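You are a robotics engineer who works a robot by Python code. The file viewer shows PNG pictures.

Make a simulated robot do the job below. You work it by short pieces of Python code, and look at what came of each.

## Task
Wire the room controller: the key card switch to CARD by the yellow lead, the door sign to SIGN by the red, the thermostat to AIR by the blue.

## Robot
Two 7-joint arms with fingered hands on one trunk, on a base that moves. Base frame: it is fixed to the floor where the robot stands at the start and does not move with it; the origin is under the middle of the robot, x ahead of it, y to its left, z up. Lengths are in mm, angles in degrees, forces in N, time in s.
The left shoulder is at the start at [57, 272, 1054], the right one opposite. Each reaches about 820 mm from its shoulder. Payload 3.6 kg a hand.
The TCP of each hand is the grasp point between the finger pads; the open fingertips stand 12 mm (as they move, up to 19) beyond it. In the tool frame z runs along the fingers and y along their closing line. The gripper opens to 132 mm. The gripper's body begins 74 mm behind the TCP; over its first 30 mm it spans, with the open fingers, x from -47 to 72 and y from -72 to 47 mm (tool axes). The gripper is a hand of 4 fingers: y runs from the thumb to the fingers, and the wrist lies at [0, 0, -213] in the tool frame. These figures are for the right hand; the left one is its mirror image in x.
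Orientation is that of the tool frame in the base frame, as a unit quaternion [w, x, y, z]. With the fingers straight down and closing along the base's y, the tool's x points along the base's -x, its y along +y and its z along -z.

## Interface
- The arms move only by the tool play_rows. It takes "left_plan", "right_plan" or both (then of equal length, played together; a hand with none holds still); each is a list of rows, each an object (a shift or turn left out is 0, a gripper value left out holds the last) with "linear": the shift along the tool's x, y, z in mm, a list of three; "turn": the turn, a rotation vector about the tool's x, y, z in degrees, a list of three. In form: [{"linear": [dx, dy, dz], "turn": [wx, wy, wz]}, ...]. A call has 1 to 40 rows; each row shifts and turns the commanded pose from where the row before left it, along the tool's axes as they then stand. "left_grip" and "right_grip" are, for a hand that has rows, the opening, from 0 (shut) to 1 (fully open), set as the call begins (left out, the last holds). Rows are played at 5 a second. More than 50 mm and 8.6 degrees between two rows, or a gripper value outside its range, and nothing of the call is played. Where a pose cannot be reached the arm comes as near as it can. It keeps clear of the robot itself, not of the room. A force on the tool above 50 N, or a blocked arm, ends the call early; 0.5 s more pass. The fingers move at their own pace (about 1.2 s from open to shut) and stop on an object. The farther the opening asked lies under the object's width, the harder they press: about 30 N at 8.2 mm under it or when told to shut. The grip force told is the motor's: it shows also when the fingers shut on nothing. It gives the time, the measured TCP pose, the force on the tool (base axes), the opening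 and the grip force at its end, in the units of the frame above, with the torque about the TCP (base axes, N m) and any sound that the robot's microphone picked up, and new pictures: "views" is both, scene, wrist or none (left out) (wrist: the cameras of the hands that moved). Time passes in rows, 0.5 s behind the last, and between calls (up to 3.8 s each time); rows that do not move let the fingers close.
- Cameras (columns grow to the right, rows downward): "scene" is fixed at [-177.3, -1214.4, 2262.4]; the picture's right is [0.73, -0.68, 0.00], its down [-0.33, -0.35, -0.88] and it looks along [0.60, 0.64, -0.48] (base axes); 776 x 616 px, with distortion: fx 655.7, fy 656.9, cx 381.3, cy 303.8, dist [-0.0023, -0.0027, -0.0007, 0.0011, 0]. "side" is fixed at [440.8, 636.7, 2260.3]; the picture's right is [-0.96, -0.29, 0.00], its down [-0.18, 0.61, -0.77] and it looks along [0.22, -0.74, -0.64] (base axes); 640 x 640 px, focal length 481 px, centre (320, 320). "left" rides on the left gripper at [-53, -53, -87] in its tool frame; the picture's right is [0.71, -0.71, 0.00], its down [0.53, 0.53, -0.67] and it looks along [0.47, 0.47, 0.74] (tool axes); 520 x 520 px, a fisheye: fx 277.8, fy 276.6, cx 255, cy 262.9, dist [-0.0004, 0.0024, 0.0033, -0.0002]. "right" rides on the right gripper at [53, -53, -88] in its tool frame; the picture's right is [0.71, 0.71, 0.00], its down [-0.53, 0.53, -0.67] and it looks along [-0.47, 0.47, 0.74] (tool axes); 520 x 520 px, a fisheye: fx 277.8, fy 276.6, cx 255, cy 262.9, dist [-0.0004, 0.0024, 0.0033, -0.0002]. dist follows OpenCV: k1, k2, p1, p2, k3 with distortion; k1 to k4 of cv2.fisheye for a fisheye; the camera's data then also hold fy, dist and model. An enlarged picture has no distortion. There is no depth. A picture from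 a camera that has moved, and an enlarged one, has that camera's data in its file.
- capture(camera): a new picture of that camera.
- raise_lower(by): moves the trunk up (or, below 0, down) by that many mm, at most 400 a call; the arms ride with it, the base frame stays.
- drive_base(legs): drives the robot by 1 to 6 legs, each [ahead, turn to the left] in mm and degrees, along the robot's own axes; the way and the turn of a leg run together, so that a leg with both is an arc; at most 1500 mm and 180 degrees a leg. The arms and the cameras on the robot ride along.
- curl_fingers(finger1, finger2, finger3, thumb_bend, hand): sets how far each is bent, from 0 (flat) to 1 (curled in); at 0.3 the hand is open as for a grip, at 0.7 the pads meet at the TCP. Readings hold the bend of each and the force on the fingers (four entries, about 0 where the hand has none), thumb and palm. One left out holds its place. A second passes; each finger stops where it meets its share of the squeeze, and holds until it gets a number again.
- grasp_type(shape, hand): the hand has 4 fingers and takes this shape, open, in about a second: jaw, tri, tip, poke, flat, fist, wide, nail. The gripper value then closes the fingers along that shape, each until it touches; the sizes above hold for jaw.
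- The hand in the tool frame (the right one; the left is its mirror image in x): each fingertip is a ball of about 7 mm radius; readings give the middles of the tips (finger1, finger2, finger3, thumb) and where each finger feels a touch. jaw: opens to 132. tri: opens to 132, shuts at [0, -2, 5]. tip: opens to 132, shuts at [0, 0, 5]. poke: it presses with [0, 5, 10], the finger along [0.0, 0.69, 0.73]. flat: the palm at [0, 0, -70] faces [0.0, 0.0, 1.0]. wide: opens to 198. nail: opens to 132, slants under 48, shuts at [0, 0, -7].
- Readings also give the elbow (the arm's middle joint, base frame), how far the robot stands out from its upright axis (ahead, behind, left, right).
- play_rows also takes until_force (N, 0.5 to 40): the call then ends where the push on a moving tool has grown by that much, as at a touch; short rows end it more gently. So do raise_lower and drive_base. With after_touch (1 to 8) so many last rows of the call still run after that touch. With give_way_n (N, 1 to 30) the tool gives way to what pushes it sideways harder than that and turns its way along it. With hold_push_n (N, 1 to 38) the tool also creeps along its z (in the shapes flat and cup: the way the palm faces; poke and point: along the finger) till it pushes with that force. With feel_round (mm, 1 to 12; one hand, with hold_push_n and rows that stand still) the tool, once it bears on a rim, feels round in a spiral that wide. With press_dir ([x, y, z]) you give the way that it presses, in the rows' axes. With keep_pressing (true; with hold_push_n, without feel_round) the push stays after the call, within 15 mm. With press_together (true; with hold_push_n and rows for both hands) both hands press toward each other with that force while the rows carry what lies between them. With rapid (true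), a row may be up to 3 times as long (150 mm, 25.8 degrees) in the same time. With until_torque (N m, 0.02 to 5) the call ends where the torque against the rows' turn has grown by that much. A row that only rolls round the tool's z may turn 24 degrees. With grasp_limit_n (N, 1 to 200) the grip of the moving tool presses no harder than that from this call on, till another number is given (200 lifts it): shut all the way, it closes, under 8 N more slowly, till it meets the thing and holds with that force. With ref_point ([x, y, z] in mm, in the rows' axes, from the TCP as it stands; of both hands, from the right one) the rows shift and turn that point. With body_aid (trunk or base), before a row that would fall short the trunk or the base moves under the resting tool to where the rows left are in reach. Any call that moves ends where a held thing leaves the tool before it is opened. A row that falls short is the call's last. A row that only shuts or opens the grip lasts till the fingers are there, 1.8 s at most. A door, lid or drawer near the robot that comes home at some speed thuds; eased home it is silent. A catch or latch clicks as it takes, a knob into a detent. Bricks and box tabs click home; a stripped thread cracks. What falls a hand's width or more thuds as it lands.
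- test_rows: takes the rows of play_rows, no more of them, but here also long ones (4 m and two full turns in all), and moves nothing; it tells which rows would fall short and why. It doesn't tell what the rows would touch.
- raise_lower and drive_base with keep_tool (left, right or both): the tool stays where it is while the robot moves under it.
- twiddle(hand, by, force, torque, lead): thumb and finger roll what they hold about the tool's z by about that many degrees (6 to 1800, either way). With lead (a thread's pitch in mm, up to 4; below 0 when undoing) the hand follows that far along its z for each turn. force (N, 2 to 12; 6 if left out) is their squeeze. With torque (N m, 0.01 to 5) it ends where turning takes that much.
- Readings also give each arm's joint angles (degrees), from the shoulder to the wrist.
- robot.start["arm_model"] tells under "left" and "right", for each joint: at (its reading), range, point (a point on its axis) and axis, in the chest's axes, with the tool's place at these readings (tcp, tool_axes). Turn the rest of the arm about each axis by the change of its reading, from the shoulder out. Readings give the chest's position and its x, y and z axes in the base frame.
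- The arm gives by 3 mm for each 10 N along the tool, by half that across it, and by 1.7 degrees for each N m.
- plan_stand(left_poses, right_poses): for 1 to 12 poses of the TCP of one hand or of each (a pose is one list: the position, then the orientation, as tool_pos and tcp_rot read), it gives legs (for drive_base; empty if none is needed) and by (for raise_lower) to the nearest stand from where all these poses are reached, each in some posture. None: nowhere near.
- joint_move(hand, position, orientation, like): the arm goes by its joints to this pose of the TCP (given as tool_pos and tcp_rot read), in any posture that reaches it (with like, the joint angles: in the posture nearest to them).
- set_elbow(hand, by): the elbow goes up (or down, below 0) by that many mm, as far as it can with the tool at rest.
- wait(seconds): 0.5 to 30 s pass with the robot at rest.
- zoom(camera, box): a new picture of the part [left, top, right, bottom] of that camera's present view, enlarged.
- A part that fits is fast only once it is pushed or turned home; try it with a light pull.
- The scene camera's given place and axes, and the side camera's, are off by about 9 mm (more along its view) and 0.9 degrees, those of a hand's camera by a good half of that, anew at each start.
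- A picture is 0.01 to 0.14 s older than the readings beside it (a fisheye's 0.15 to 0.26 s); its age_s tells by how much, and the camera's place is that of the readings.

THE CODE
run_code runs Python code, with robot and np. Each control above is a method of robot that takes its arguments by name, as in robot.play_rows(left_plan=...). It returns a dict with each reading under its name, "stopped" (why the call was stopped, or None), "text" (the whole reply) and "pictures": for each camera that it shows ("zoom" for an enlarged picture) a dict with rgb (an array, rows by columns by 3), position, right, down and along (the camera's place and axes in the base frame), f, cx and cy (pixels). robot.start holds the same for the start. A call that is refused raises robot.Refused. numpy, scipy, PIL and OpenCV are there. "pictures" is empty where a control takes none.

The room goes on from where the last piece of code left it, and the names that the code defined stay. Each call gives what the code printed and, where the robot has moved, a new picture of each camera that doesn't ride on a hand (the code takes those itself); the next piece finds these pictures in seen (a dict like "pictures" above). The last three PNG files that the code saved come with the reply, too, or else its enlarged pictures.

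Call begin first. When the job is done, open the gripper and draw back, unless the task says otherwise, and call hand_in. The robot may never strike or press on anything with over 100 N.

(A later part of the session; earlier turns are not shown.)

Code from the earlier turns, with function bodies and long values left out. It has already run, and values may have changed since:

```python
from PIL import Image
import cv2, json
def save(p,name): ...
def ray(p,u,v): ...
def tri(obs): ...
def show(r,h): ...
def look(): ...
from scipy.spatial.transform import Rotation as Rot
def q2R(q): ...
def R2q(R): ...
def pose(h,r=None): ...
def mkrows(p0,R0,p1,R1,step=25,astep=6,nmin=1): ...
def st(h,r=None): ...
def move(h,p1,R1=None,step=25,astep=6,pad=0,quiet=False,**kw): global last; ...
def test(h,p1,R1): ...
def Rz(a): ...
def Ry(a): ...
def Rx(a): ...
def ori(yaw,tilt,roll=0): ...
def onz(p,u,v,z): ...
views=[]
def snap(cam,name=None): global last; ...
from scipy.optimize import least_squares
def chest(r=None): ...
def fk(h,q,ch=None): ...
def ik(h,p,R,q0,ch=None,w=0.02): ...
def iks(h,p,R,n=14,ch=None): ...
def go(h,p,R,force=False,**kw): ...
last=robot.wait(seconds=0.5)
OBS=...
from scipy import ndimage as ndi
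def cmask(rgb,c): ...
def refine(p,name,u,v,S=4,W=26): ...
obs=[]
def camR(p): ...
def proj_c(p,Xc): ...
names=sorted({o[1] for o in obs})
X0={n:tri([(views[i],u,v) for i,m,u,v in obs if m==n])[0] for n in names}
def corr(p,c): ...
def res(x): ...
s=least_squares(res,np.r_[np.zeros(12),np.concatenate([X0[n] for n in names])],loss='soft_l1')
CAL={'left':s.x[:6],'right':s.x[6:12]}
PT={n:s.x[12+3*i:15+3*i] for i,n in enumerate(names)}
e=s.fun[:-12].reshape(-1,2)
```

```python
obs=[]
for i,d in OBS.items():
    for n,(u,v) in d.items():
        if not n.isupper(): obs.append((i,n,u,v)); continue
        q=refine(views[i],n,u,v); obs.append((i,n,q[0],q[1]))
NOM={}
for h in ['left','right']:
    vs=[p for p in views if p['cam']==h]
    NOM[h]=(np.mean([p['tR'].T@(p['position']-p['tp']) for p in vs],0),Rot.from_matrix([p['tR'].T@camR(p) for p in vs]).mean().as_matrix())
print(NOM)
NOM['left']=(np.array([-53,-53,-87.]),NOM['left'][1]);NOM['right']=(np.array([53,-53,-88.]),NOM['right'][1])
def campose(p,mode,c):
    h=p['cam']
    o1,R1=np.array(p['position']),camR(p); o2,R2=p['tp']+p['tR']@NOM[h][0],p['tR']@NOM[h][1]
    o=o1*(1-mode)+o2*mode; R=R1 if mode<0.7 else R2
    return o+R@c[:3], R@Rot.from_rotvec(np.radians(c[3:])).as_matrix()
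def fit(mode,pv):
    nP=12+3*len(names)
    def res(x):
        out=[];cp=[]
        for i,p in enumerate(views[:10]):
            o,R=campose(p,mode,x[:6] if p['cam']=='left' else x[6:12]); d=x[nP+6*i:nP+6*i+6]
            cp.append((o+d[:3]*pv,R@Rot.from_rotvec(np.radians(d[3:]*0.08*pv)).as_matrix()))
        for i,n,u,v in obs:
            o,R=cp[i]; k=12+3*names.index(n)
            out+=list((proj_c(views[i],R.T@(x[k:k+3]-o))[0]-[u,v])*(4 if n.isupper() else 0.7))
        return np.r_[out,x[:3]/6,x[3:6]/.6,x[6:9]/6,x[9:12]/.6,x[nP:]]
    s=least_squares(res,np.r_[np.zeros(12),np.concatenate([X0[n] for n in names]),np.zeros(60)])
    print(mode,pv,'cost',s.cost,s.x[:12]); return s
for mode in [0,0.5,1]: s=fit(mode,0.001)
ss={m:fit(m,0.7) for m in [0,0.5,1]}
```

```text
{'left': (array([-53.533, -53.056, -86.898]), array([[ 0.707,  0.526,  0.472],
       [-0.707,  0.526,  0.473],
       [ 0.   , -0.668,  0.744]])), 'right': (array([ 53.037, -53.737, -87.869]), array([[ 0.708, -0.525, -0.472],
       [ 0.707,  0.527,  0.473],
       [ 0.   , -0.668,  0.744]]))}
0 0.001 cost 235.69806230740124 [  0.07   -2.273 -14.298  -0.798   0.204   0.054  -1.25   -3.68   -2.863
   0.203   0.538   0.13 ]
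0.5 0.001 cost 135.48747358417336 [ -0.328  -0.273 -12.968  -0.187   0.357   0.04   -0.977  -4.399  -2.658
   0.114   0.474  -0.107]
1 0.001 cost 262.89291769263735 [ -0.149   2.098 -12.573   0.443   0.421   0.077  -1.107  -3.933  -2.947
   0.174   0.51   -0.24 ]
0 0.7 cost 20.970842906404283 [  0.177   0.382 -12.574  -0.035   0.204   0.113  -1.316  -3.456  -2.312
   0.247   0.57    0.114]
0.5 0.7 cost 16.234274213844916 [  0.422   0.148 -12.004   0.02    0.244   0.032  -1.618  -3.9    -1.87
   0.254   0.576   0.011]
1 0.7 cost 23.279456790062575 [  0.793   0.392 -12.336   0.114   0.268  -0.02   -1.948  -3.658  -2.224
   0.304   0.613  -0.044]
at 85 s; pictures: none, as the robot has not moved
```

```python
s=ss[0.5]; CAL={'left':s.x[:6],'right':s.x[6:12]}; PT={n:s.x[12+3*i:15+3*i] for i,n in enumerate(names)}
for n in names: print(n,PT[n])
d=PT['AIR']-PT['SIGN']; YAW=np.degrees(np.arctan2(-d[0],d[1])); d=PT['KEY']-PT['THERM']; print(YAW,np.degrees(np.arctan2(-d[0],d[1])))
def cp(p):
    return campose(p,0.5,CAL[p['cam']])
def proj(p,X):
    o,R=cp(p); return proj_c(p,(np.atleast_2d(X)-o)@R)
def cam_in_tool(h):
    c=CAL[h]; return NOM[h][0]+NOM[h][1]@c[:3], NOM[h][1]@Rot.from_rotvec(np.radians(c[3:])).as_matrix()
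def projT(p,X):
    o,R=cam_in_tool(p['cam']); return proj_c(p,(np.atleast_2d(X)-o)@R)
print(cam_in_tool('left')[0],cam_in_tool('right')[0])
out=[]
for p in [views[7],views[4]]:
    im=cv2.resize(p['rgb'],None,fx=2,fy=2,interpolation=cv2.INTER_CUBIC)
    o,_=cam_in_tool(p['cam'])
    tips=np.array([[73,0,5],[0,73,5],[-73,0,5],[0,-73,5.]])
    for t,q in zip(tips,projT(p,tips)):
        cv2.circle(im,(int(q[0]*2+.5),int(q[1]*2+.5)),int(2*278*7/np.linalg.norm(t-o)),(255,255,0),1)
    out.append(im)
Image.fromarray(np.hstack(out)).save('a.png')
```

```text
AIR [819.369  63.493 845.387]
CARD [829.752 -21.84  845.665]
DOOR [849.016 -62.627 950.48 ]
KEY [833.455  61.243 950.476]
SIGN [ 851.068 -192.246  845.61 ]
SPARE [ 840.51  -107.025  845.54 ]
THERM [ 864.452 -186.539  950.572]
bL [762.415  96.383 787.679]
bR [ 803.707 -230.624  787.859]
rL [778.786  52.925 788.43 ]
rR [ 805.657 -165.389  788.414]
y1 [ 794.407 -111.76   786.577]
y2 [ 684.69  -116.071  790.616]
7.065709968998405 7.130494536620368
[-58.294 -58.896 -96.028] [ 54.787 -57.081 -86.785]
at 85 s; pictures: none, as the robot has not moved
```

View /workdir/runs/start0/a.png

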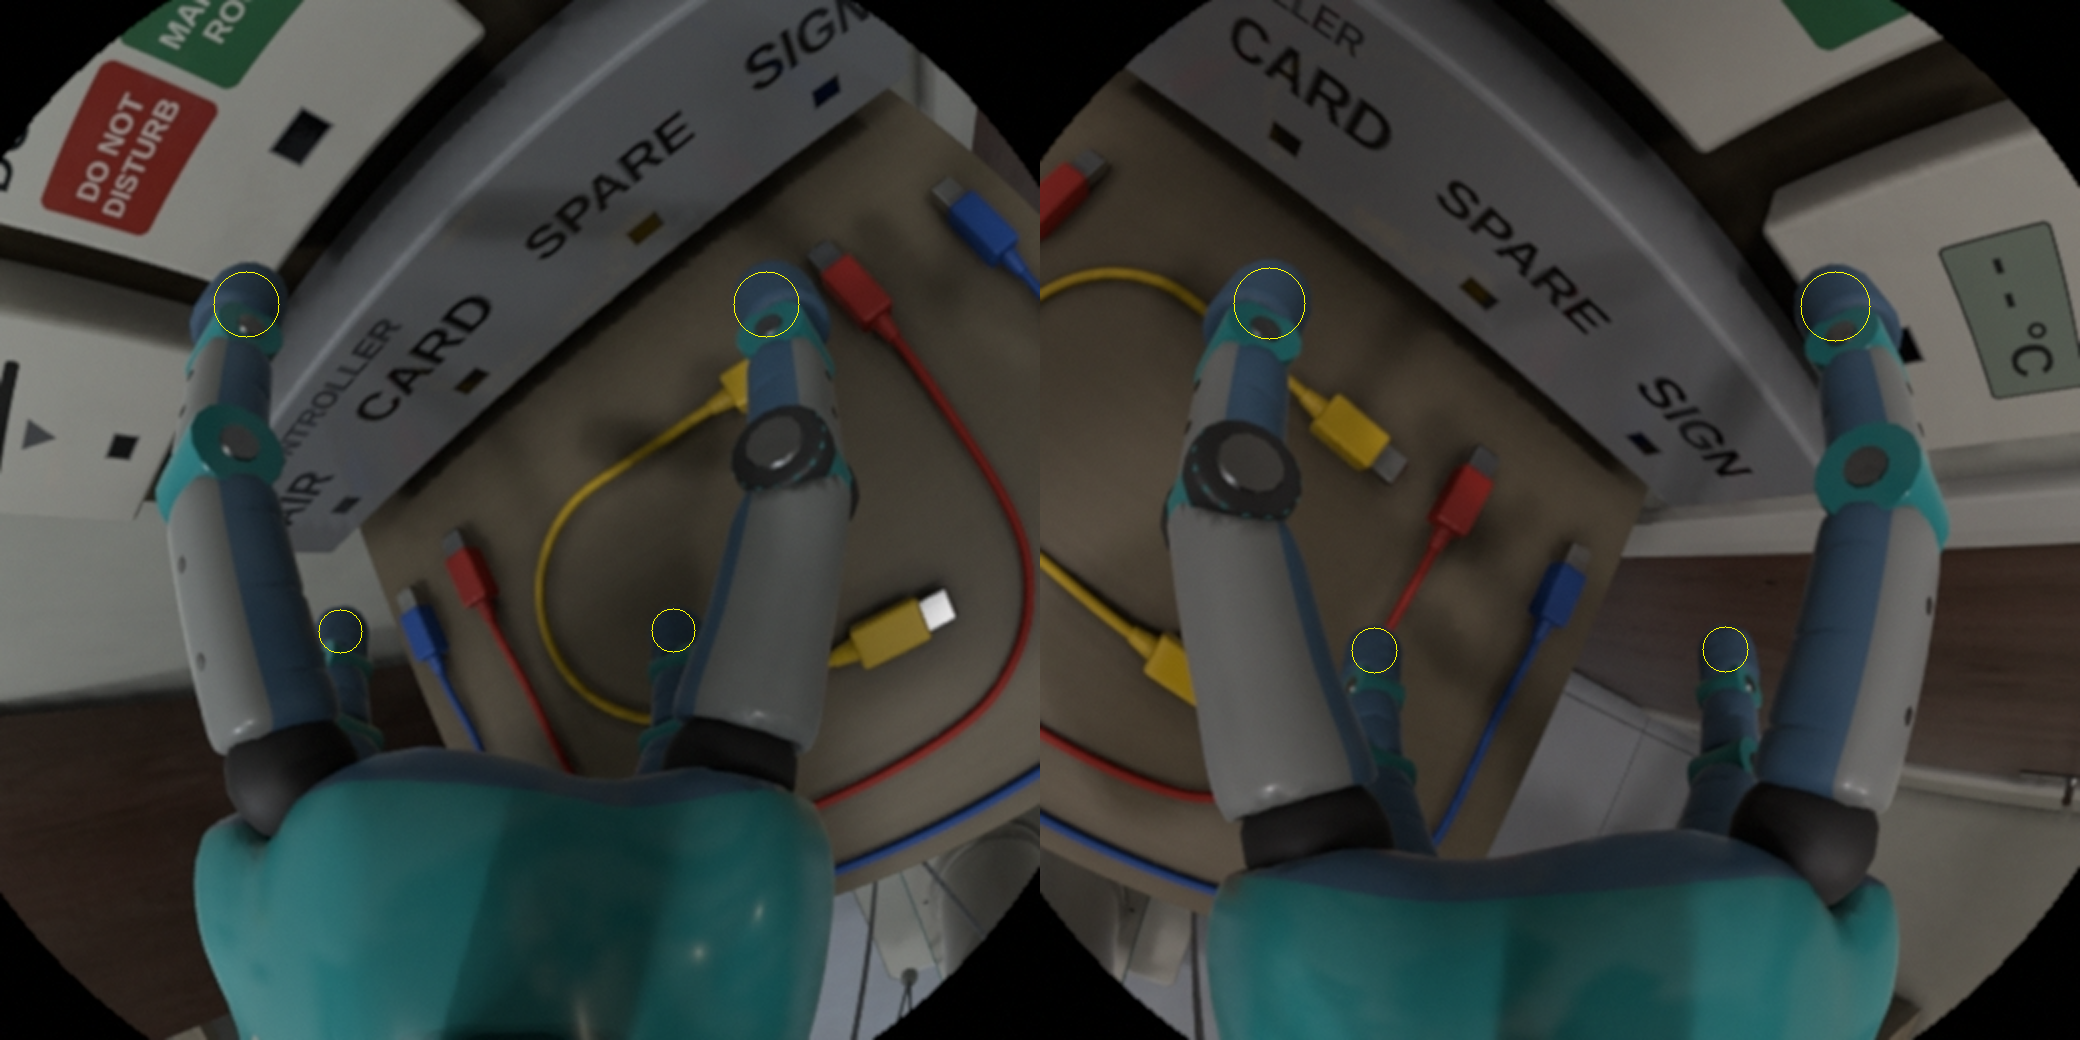

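```python
YAW=7.1; RP=Rz(YAW); OP=np.array([PT['CARD'][0],PT['CARD'][1],0.])
def W(u,v,z): return OP+RP@np.array([u,v,z],float)
def P(X): return RP.T@(np.array(X,float)-OP)
for n in names: print(n,P(PT[n]))
def rect(p,c,ax,ay,hw,hh,sc=8,grid=10,gain=1.5):
    xs=np.arange(-hw*sc,hw*sc)/sc; ys=np.arange(-hh*sc,hh*sc)/sc
    G=np.array(c)[None,None]+xs[None,:,None]*np.array(ax)+ys[:,None,None]*np.array(ay)
    uv=proj(p,G.reshape(-1,3)).reshape(len(ys),len(xs),2).astype(np.float32)
    im=cv2.remap(p['rgb'],uv[...,0],uv[...,1],cv2.INTER_CUBIC)
    im=np.clip(im.astype(float)*gain,0,255).astype(np.uint8)
    if grid:
        for a in range(-(hw//grid)*grid,hw,grid):
            for b in range(-(hh//grid)*grid,hh,grid):
                cv2.circle(im,(int((a+hw)*sc),int((b+hh)*sc)),2 if (a or b) else 4,(0,255,255) if (a or b) else (255,0,255),-1)
    return im
U=RP[:,0];V=RP[:,1];UP=np.array([0,0,1.])
rows=[]
for n,vs in [('y2',[1,7,9,0]),('y1',[1,4,8,5]),('rR',[1,4,7,8])]:
    c=PT[n].copy(); c[2]=793
    rows.append(np.hstack([rect(views[i],c,-V,-U,30,30,7) for i in vs]))
Image.fromarray(np.vstack(rows)).save('a.png')
Image.fromarray(np.hstack([rect(views[i],PT[n],-V,-UP,20,20,10) for n,i in [('CARD',1),('CARD',4),('DOOR',7),('THERM',3)]])).save('b.png')
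```

```text
AIR [  0.244  85.962 845.387]
CARD [  0.      0.    845.665]
DOOR [ 14.075 -42.855 950.48 ]
KEY [ 13.944  81.989 950.476]
SIGN [   0.09  -171.734  845.61 ]
SPARE [  0.147 -85.861 845.54 ]
THERM [  14.077 -167.725  950.572]
bL [-52.208 125.64  787.679]
bR [ -51.651 -203.963  787.859]
rL [-41.334  80.492 788.43 ]
rR [ -41.652 -139.469  788.414]
y1 [-46.188 -84.862 786.577]
y2 [-155.596  -75.578  790.616]
at 85 s; pictures: a.png, b.png
```

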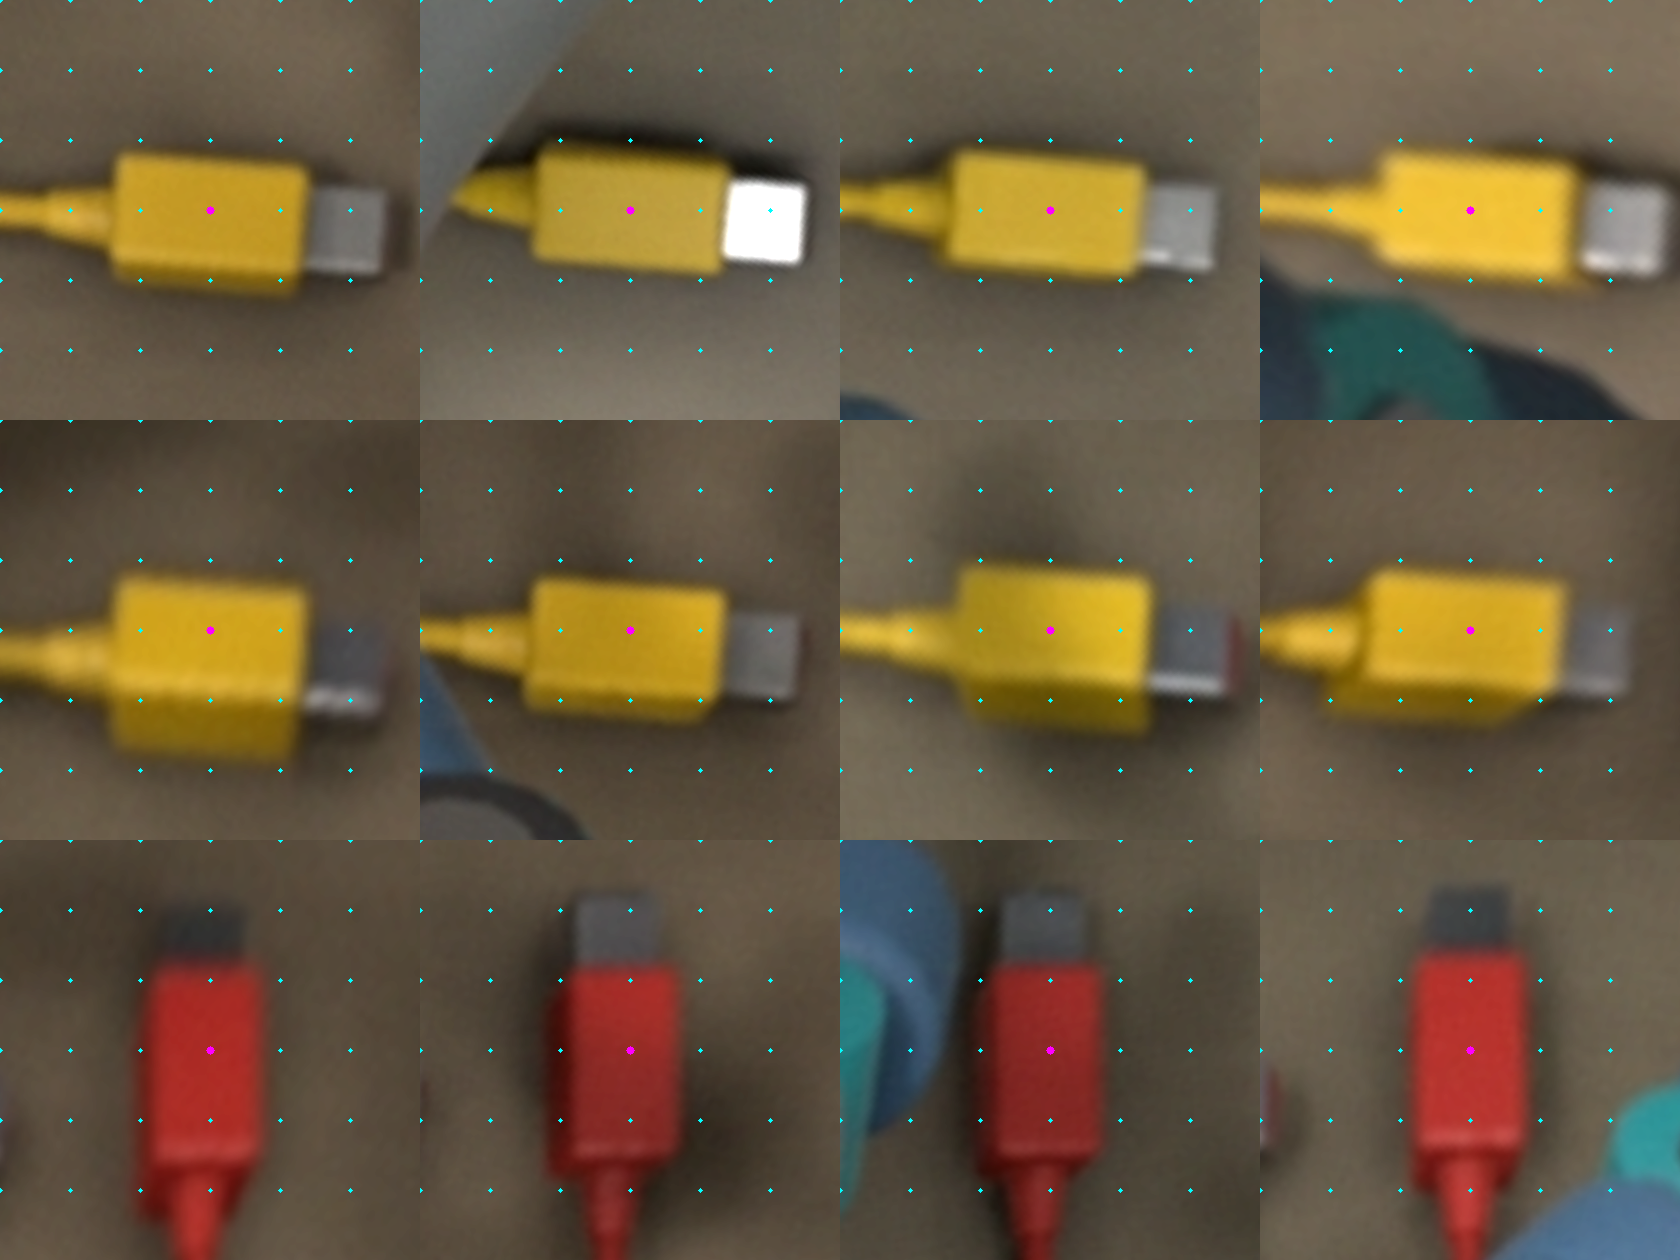

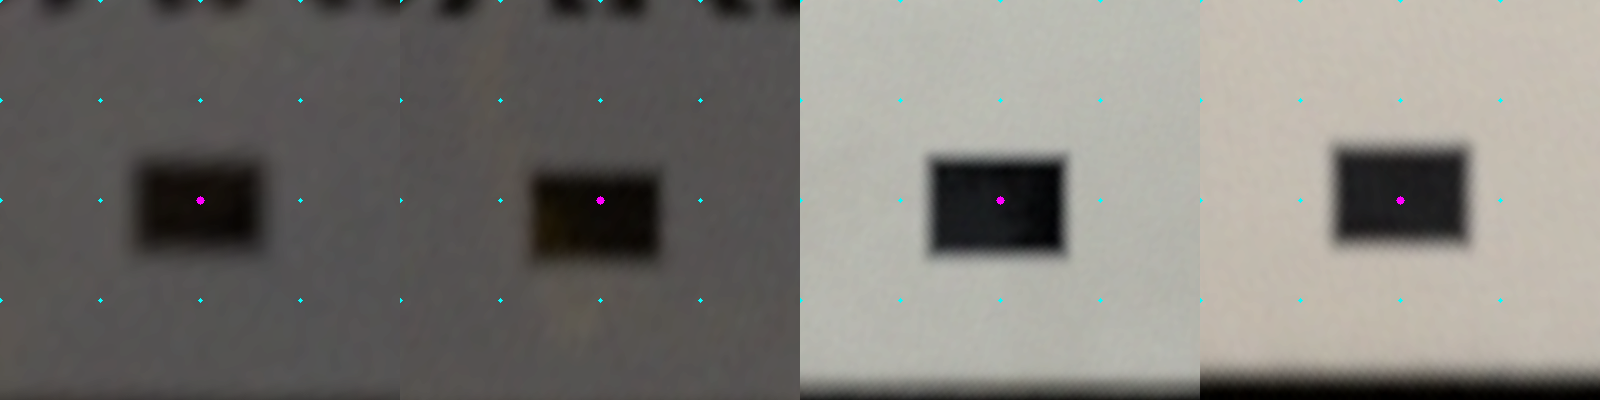

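```python
go('left',[700,-20,950],ori(7,45)); print(last['left_joint angles'],last['left_elbow'])
last=robot.set_elbow(hand='left',by=-200); print(last['left_joint angles'],last['left_elbow'],last['stopped'])
def tuck(h,b=0.58):
    global last
    robot.curl_fingers(finger1=0.3,finger2=0.45,finger3=1.0,thumb_bend=0.45,hand=h); robot.wait(seconds=2)
    robot.curl_fingers(finger1=1.0,hand=h); robot.wait(seconds=2)
    robot.curl_fingers(finger2=b,thumb_bend=b,hand=h); last=robot.wait(seconds=1); show(last,h)
tuck('left')
for roll in [180,135,90,45,-135]:
    print(roll,test('right',[700,-180,950],ori(97,70,roll)))
print(last['right_joint angles'])
```

```text
NOT MOVED: left hand would fall short: row 2, 3, 4 (row 2: joint 3, 5 at its end (1 is at the shoulder); short by 3.0 mm and 4.0 degrees; another posture of the arm reaches the last pose; with body_aid the robot looks for a place from which the rows are in reach)
left fingertips at the last pose, as now bent (base frame): [[754.0, -14.0, 997.0], [694.0, 52.0, 946.0], [652.0, -26.0, 896.0], [713.0, -92.0, 946.0]]
[146.8, 39.6, -146.5, 107.1, -163.2, -16.4, 27.8] [417.2, 166.0, 1293.1]
[146.8, 39.6, -146.5, 107.0, -163.2, -16.4, 27.8] [417.2, 166.0, 1293.1] None
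left pos [698.5, -21.2, 929.3] w 22.8 bend [0.89, 0.57, 1.0, 0.58] tips [[11.4, 0.0, -23.4], [-0.3, 28.6, 5.8], [-18.1, 0.0, -42.0], [-0.3, -24.3, 3.0]] stop None
180 every row is in reach
right fingertips at the last pose, as now bent (base frame): [[696.0, -152.0, 1018.0], [771.0, -168.0, 951.0], [702.0, -201.0, 883.0], [627.0, -186.0, 950.0]]
135 every row is in reach
right fingertips at the last pose, as now bent (base frame): [[646.0, -165.0, 998.0], [747.0, -153.0, 998.0], [752.0, -188.0, 903.0], [650.0, -200.0, 901.0]]
90 every row is in reach
right fingertips at the last pose, as now bent (base frame): [[628.0, -185.0, 950.0], [696.0, -152.0, 1018.0], [771.0, -168.0, 951.0], [703.0, -201.0, 882.0]]
45 every row is in reach
right fingertips at the last pose, as now bent (base frame): [[651.0, -200.0, 902.0], [646.0, -165.0, 998.0], [747.0, -153.0, 999.0], [753.0, -188.0, 902.0]]
-135 every row is in reach
right fingertips at the last pose, as now bent (base frame): [[747.0, -153.0, 999.0], [752.0, -188.0, 903.0], [651.0, -200.0, 902.0], [646.0, -165.0, 999.0]]
[140.6, 69.6, -126.3, 133.5, -117.5, 54.6, 11.5]
at 94 s; pictures: scene, side
```

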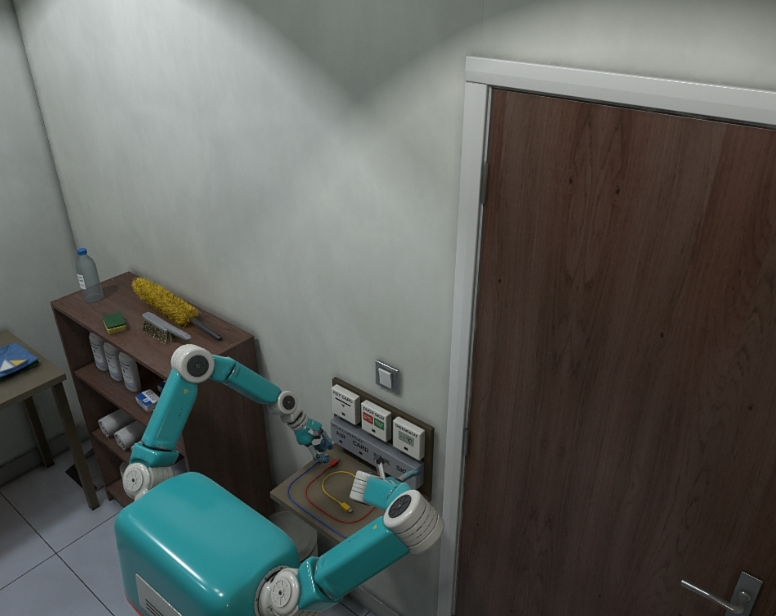

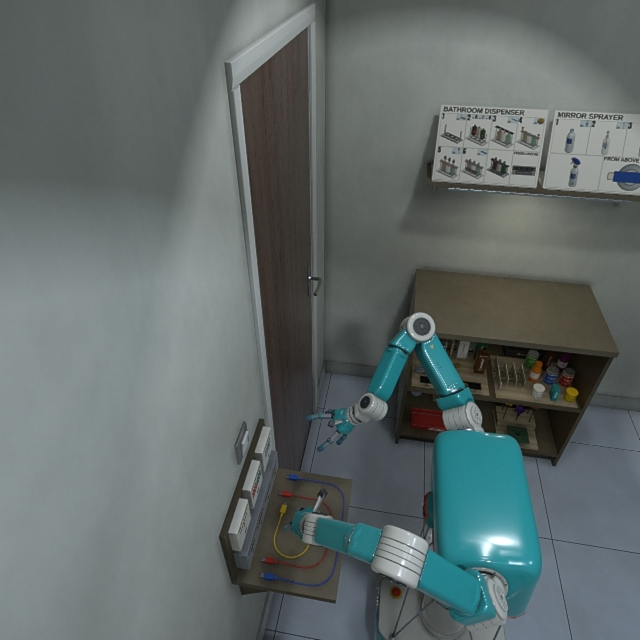

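```python
q0=np.array(last['left_joint angles'])
tp=np.array([690,-20,980.]);tR=ori(-10,40)
q1,e=ik('left',tp,tR,np.array([90,40,-80,115,-120,70,-20.])); print(q1,e)
for a in np.linspace(0,1,7):
    p,R,pts=fk('left',q0+(q1-q0)*a); print(p.round(),'elbow',pts[3].round(),'wrist',pts[5].round())
```

```text
[ 101.663   52.816  -69.455  117.815 -110.526   78.151  -17.045] 0.002271061408871269
[699. -22. 932.] elbow [ 417.  165. 1291.] wrist [ 619.   71. 1106.]
[716. -79. 940.] elbow [ 439.  183. 1266.] wrist [ 610.   34. 1085.]
[ 729. -108.  955.] elbow [ 456.  201. 1239.] wrist [ 598.    6. 1079.]
[ 735. -111.  969.] elbow [ 468.  220. 1211.] wrist [ 585.  -12. 1085.]
[732. -93. 978.] elbow [ 475.  240. 1182.] wrist [ 574.  -19. 1100.]
[717. -61. 980.] elbow [ 478.  261. 1154.] wrist [ 564.  -14. 1120.]
[690. -20. 980.] elbow [ 475.  281. 1126.] wrist [ 555.    4. 1143.]
at 94 s; pictures: none, as the robot has not moved
```

```python
last=robot.joint_move(hand='left',position=tp.tolist(),orientation=R2q(tR),like=q1.tolist()); st('left'); print(last['left_joint angles'],last['left_elbow'])
go('left',[710,-30,940],ori(7.1,35))
go('right',[690,-150,930],ori(90,70,135)); print(last['right_joint angles'],last['right_elbow'])
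p=snap('right','a.png')
print(proj(p,pose('left')[0]))
```

```text
left pos [690.7, -18.7, 979.5] F [0.6, 0.2, -0.1] w 22.8 ff [0.0, 0.1, 0.0, 0.0, 0.1, 0.0] stop None t 97.0
[101.7, 52.7, -68.7, 117.6, -110.2, 78.8, -17.1] [476.1, 281.3, 1122.2]
left pos [709.3, -30.3, 941.3] F [-0.2, 0.1, -0.2] w 22.8 ff [0.1, 0.0, 0.0, 0.0, 0.1, 0.0] stop None t 98.2
   err [-0.7 -0.3  1.3] ang 0.5
right pos [687.8, -149.8, 932.4] F [-0.1, -0.8, 0.3] w 132.1 ff [0.0, 0.0, 0.1, 0.0, 0.0, 0.0] stop None t 102.7
   err [-2.2  0.2  2.4] ang 0.4
[106.6, 63.7, -109.3, 109.5, -151.2, -21.5, -70.7] [564.5, -578.9, 1138.8]
[[317.371 192.035]]
at 103 s; pictures: scene, side, a.png
```

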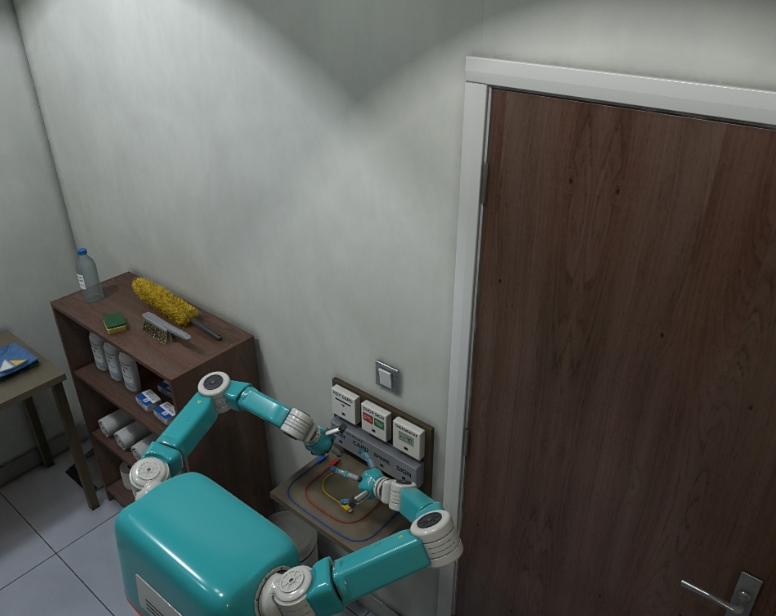

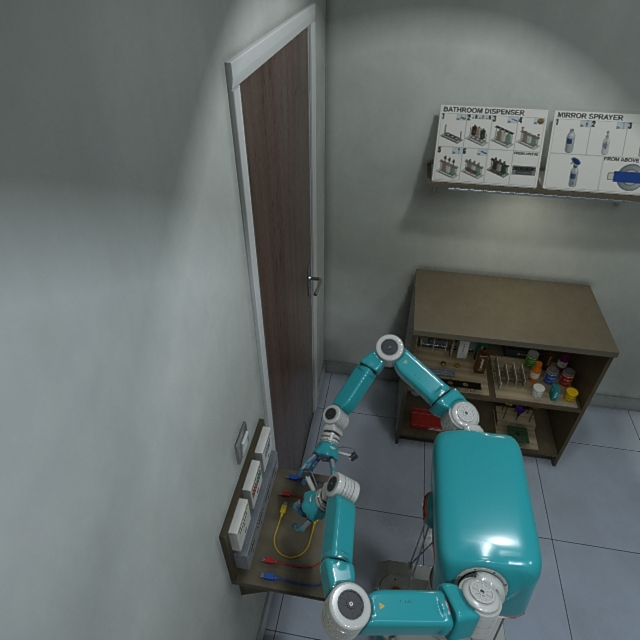

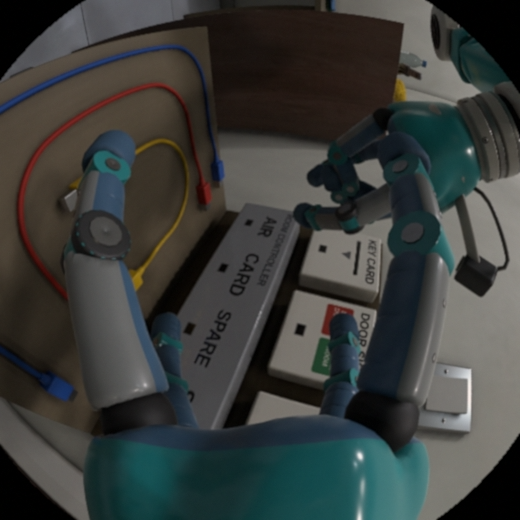

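```python
def viewpose(h,C,T,Rhint,px=(260,175)):
    o,Rc=cam_in_tool(h)
    x=(px[0]-255)/277.8;y=(px[1]-262.9)/276.6;th=np.hypot(x,y)
    dt=Rc@np.array([np.sin(th)*x/th,np.sin(th)*y/th,np.cos(th)])
    d=np.array(T,float)-C; d/=np.linalg.norm(d); a=Rhint@dt
    ax=np.cross(a,d); ang=np.arctan2(np.linalg.norm(ax),a@d)
    R=Rot.from_rotvec(ax/np.linalg.norm(ax)*ang).as_matrix()@Rhint
    return np.array(C,float)-R@o,R
lp,lR=pose('left'); T=lp+lR@[0,0,-30]
vp,vR=viewpose('right',T-V*230,T,pose('right')[1]); print(vp,vR)
go('right',vp,vR); p=snap('right','a.png')
lp,lR=pose('left')
Image.fromarray(rect(p,lp+lR@[0,0,5],U,-UP,110,110,4)).save('b.png')
```

```text
[ 743.832 -145.184  967.023] [[-0.653  0.563 -0.506]
 [-0.346  0.373  0.861]
 [ 0.674  0.737 -0.049]]
right pos [745.1, -147.3, 966.4] F [0.6, 0.1, -0.2] w 132.1 ff [0.1, 0.0, 0.0, 0.1, 0.0, 0.0] stop None t 105.0
   err [ 1.268 -2.116 -0.623] ang 0.2
at 106 s; pictures: scene, side, a.png, b.png
```

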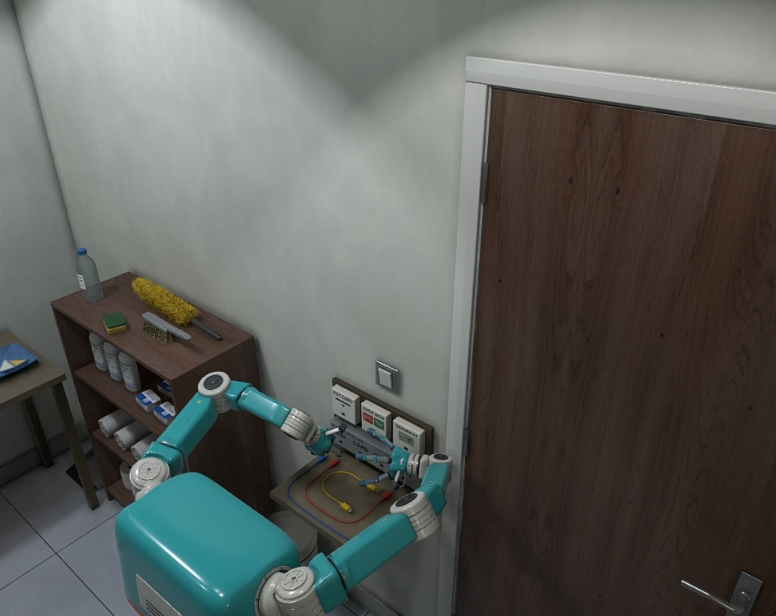

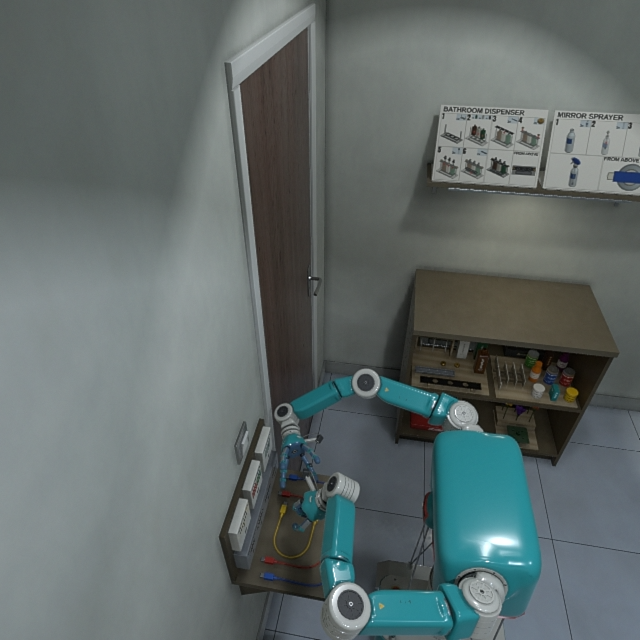

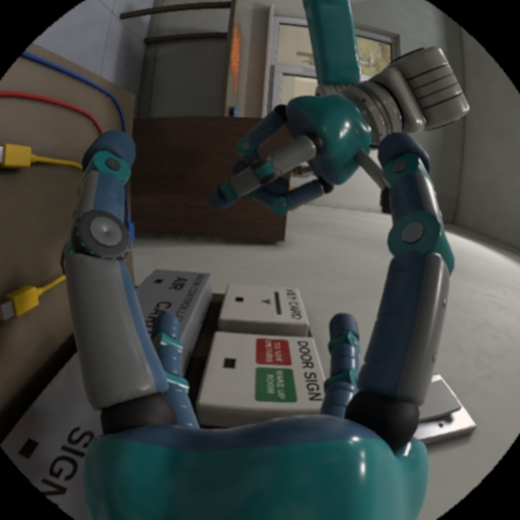

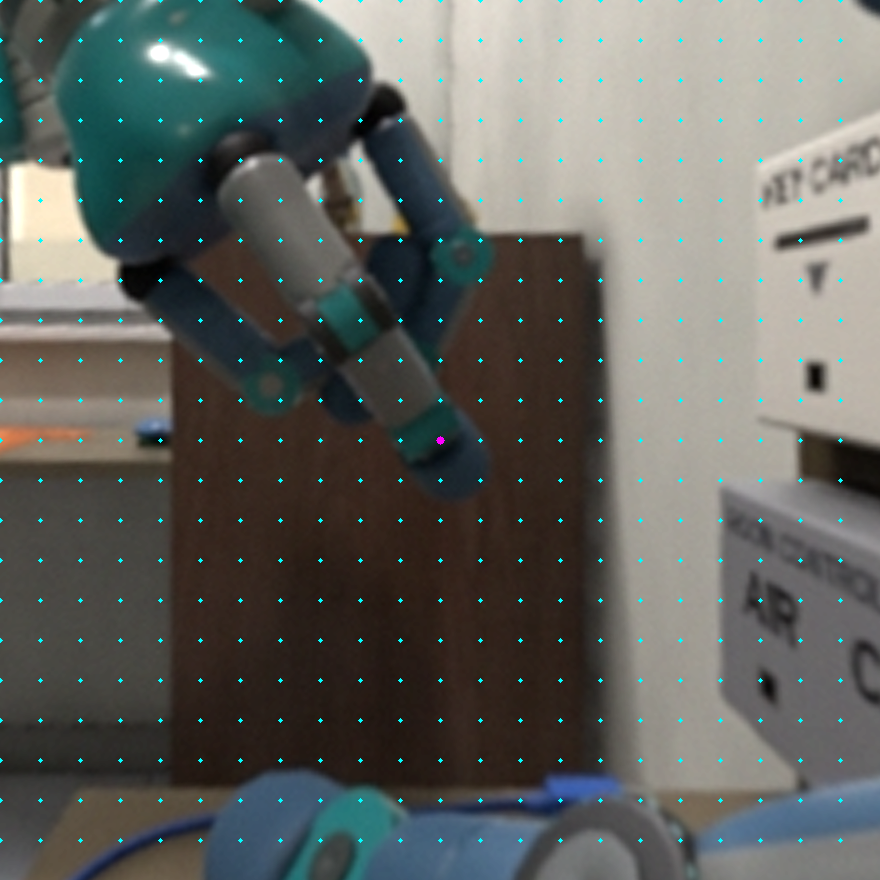

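```python
def gopath(h,wps,**kw):
    for p,R in wps:
        if go(h,p,R,**kw) is None: return False
    return True
T=W(-50,-85,830)
vp,vR=viewpose('right',W(-110,-350,900),T,pose('right')[1]); print(P(vp),vR)
go('right',vp,vR); print(last['right_joint angles'],last['right_elbow'])
PIN=np.array([0,0,5.])
def tcp_for(X,R): return np.array(X,float)-R@PIN
R1=ori(-86,40)
print(test('left',tcp_for(W(-100,-85,880),R1),R1))
go('left',tcp_for(W(-100,-85,880),R1),R1); print(last['left_joint angles'],last['left_elbow'])
p=snap('right','a.png'); lp,lR=pose('left')
Image.fromarray(rect(p,lp+lR@[0,0,-25],-lR[:,1]*-1,lR[:,2],90,90,5)).save('b.png')
snap('left','c.png');
```

```text
[ -49.092 -252.936  874.302] [[-0.717  0.626 -0.306]
 [-0.021  0.42   0.907]
 [ 0.697  0.657 -0.288]]
right pos [810.5, -277.6, 876.3] F [-0.5, 0.7, 1.5] w 132.1 ff [0.0, 0.0, 0.0, 0.0, 0.0, 0.1] stop None t 107.4
   err [-1.8    1.305  1.998] ang 0.0
[92.4, 45.5, -119.8, 43.2, -156.7, -87.5, -69.2] [606.8, -513.8, 1045.5]
every row is in reach
left fingertips at the last pose, as now bent (base frame): [[740.0, -94.0, 893.0], [770.0, -119.0, 878.0], [741.0, -104.0, 926.0], [717.0, -121.0, 880.0]]
left pos [740.6, -116.6, 883.6] F [-0.2, 0.6, -0.4] w 22.8 ff [0.0, 0.0, 0.1, 0.0, 0.0, 0.1] stop None t 111.3
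   err [-0.2   -1.257 -0.23 ] ang 0.3
[85.6, 32.6, -61.3, 73.9, -72.1, 66.3, -131.1] [520.3, 214.9, 1017.9]
at 112 s; pictures: scene, side, a.png, b.png, c.png
```

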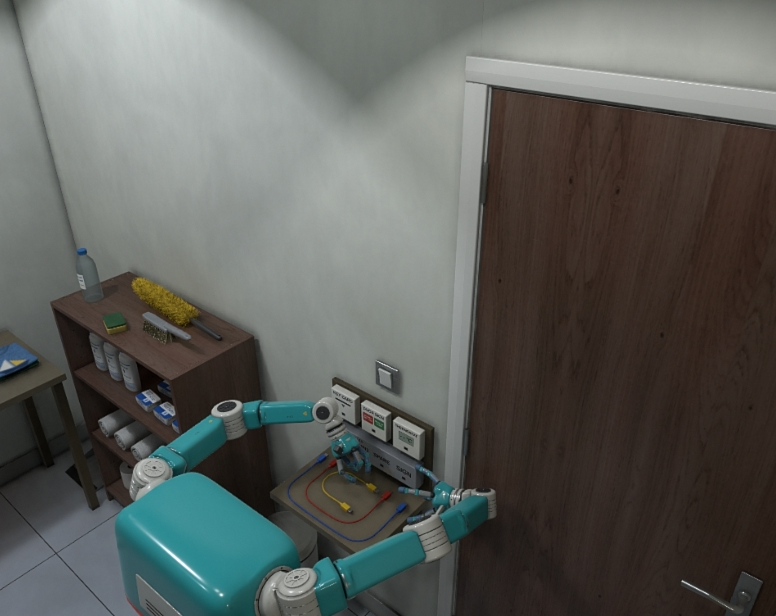

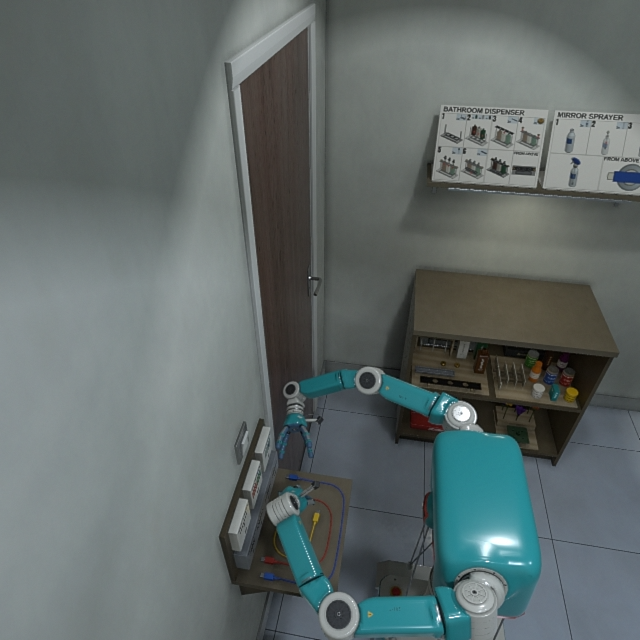

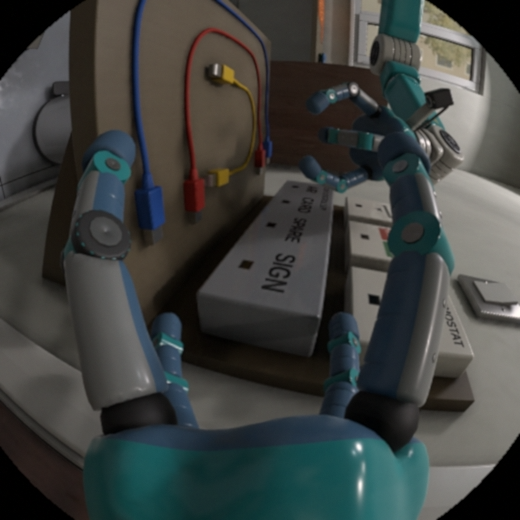

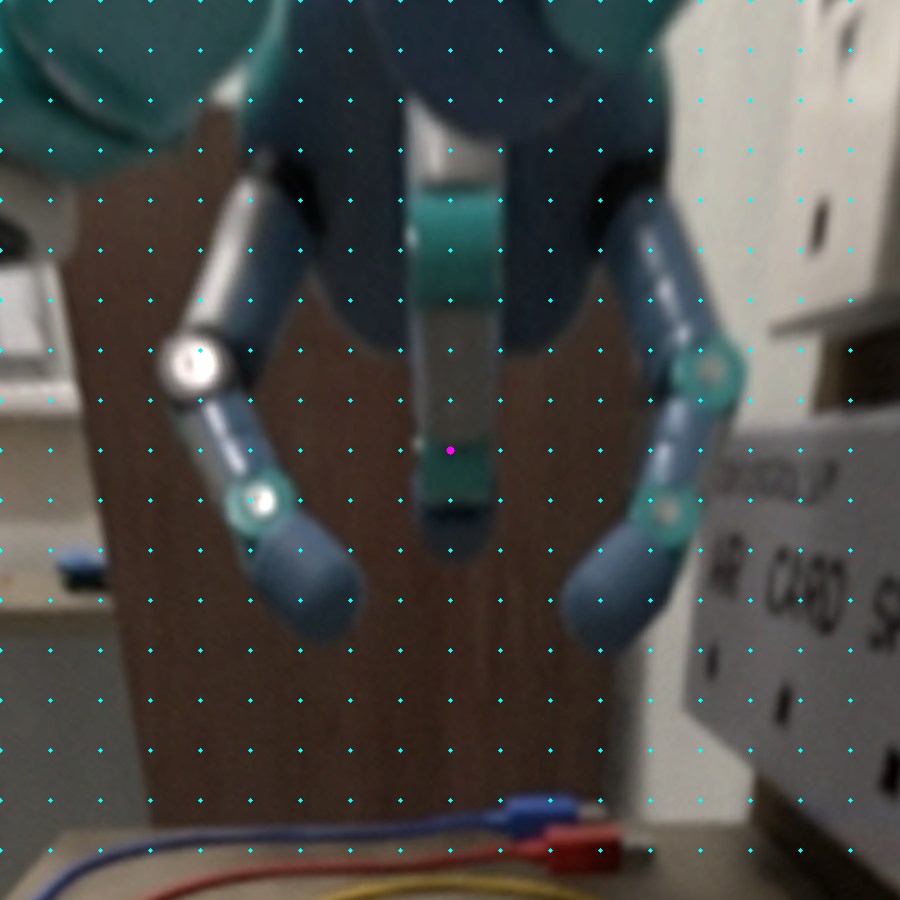

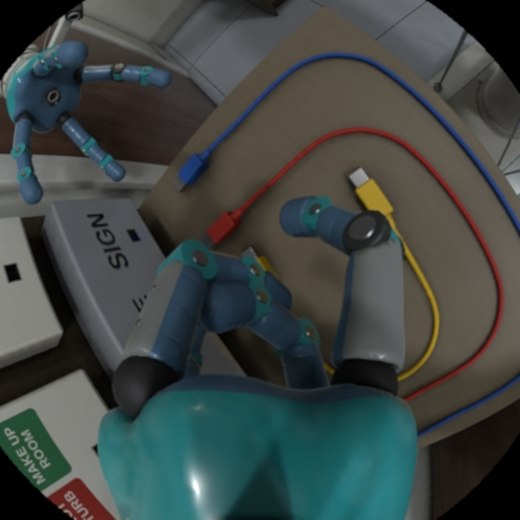

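```python
def tipsW(h,r=None):
    r=r or last; p,R=pose(h,r); return p+np.array(r[h+'_fingertips'])@R.T
robot.curl_fingers(finger2=0.61,thumb_bend=0.58,hand='left'); last=robot.wait(seconds=0.5); show(last,'left')
R1=ori(-62,40); t2=np.array(last['left_fingertips'][1])
go('left',W(-27,-83,815)-R1@t2,R1,step=15)
move('left',W(-27,-83,812)-R1@t2,R1,step=15)
print([P(t) for t in tipsW('left')])
p=snap('right'); Image.fromarray(rect(p,W(-46,-85,810),U,-UP,80,60,6)).save('a.png')
snap('left','b.png');
```

```text
left pos [740.8, -117.0, 883.1] w 22.8 bend [0.89, 0.61, 1.0, 0.58] tips [[11.4, 0.0, -23.4], [0.6, 21.8, 5.8], [-18.1, 0.0, -42.0], [-0.3, -24.3, 3.0]] stop None
left pos [792.1, -115.3, 818.6] F [0.5, -0.6, 0.7] w 22.8 ff [0.0, 0.0, 0.1, 0.0, 0.0, 0.1] stop None t 115.2
   err [-0.335 -0.41  -1.229] ang 0.3
left pos [792.4, -114.4, 818.4] F [-0.2, 0.0, -0.6] w 22.8 ff [0.0, 0.0, 0.0, 0.1, 0.0, 0.1] stop None t 116.0
   err [-0.035  0.49   1.571] ang 0.4
[array([-56.984, -65.09 , 829.139]), array([-27.736, -83.266, 813.756]), array([-53.284, -75.28 , 862.285]), array([-70.446, -97.873, 816.162])]
at 117 s; pictures: scene, side, a.png, b.png
```

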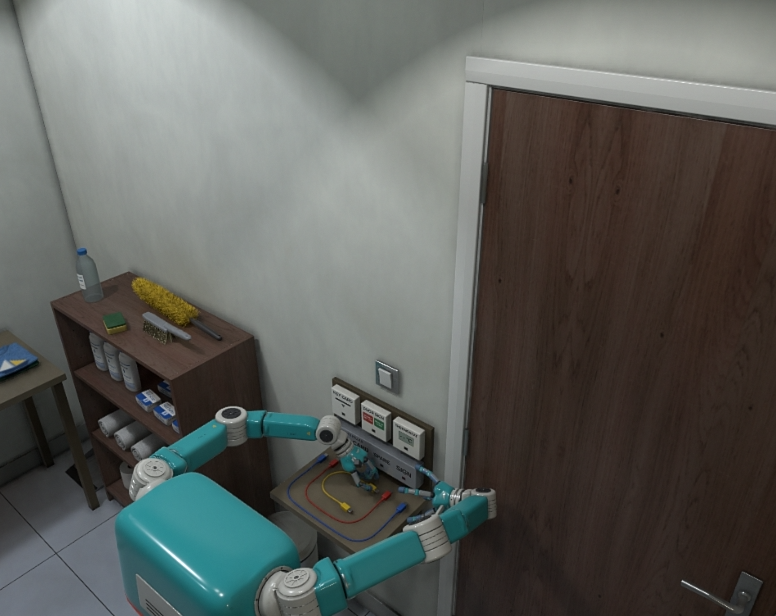

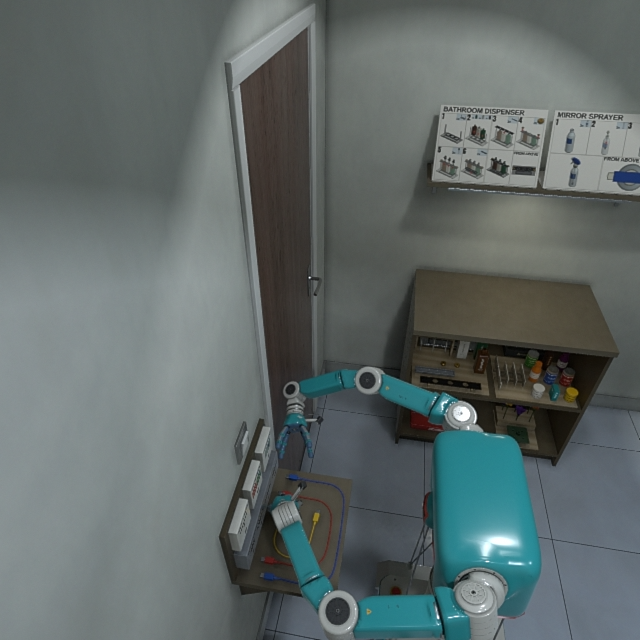

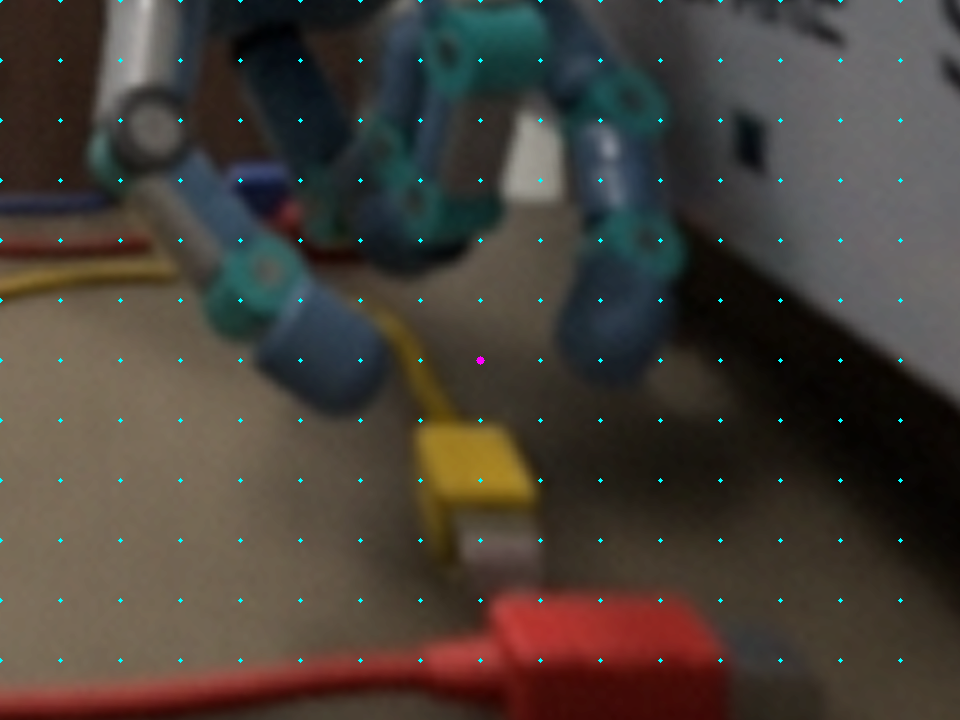

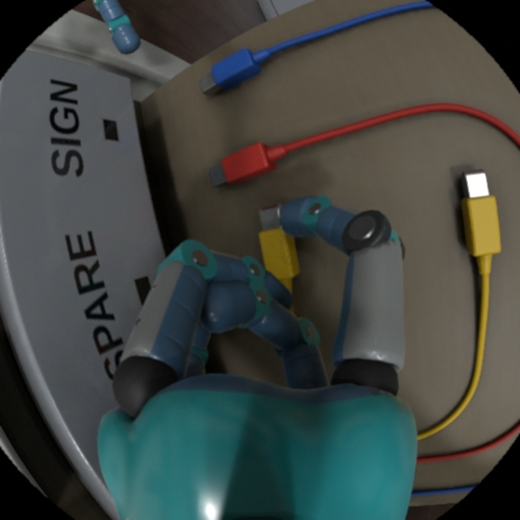

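```python
def rel(h,d,step=3,pad=0,R=None,**kw):
    p,R0=pose(h); return move(h,p+np.array(d,float),R,step=step,pad=pad,**kw)
rel('left',[0,0,-30],step=2,until_force=2.5)
print(last['text']); print([P(t) for t in tipsW('left')])
p=snap('right'); Image.fromarray(rect(p,W(-46,-85,810),U,-UP,80,60,6)).save('a.png')
snap('left','b.png');
```

```text
left pos [793.4, -114.2, 792.9] F [0.3, -0.3, -0.6] w 22.8 ff [0.0, 0.1, 0.1, 0.1, 0.1, 0.0] stop stopped in row 15 (left hand): the force on the tool changed by as much as was asked; the commanded pose now lies on the row's line, as far along as the tool got t 120.6
   err [ 0.9 -0.1  4.5] ang 0.0
time_s: 120.6
left_tool_pos: [793.4, -114.2, 792.9]
left_tcp_rot: [0.292, 0.486, 0.806, -0.173]
left_ft_force: [0.3, -0.3, -0.6]
left_ft_torque: [-0.02, 0.02, 0.02]
left_gripper_width: 22.8
left_grip_force: 0.2
left_shape: fingers
left_bend: [0.89, 0.61, 1.0, 0.58]
left_finger forces: [0.0, 0.1, 0.1, 0.1, 0.1, 0.0]
left_fingertips: [[11.4, 0.0, -23.4], [0.5, 22.2, 5.0], [-18.1, 0.0, -42.0], [-0.3, -24.3, 3.0]]
left_joint angles: [81.1, 29.4, -70.2, 71.9, -88.9, 48.1, -107.2]
left_elbow: [519.5, 205.0, 980.7]
right_tool_pos: [810.4, -277.5, 876.5]
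right_tcp_rot: [-0.322, 0.194, 0.778, 0.502]
right_ft_force: [-0.5, -0.9, 0.0]
right_ft_torque: [-0.01, 0.01, 0.04]
right_gripper_width: 132.1
right_grip_force: 0.1
right_shape: jaw
right_bend: [0.3, 0.3, 0.3, 0.3]
right_finger forces: [0.0, 0.0, 0.0, 0.1, 0.0, 0.0]
right_fingertips: [[72.4, -0.1, 5.9], [1.0, 71.5, 5.5], [-71.4, 0.5, 5.6], [0.1, -73.5, 4.4]]
right_joint angles: [92.5, 45.5, -119.8, 43.4, -156.7, -87.4, -69.2]
right_elbow: [606.8, -513.8, 1045.5]
left joints allow a turn about the tool's z of: [60.0, -280.0]
trunk travel left (down, up): [-299.0, 377.0]
robot x, y, heading: [203.3, -168.7, 8.2]
stands out: [674.0, 261.0, 393.0, 471.0]
chest position: [225.5, -166.5, 1020.9]
chest axes: [[0.9849, 0.1428, -0.0976], [-0.1435, 0.9897, 0.0], [0.0966, 0.014, 0.9952]]
stopped in row 15 (left hand): the force on the tool changed by as much as was asked; the commanded pose now lies on the row's line, as far along as the tool got
[array([-55.967, -65.015, 803.639]), array([-25.722, -81.882, 788.841]), array([-52.267, -75.206, 836.785]), array([-69.429, -97.798, 790.662])]
at 122 s; pictures: scene, side, a.png, b.png
```

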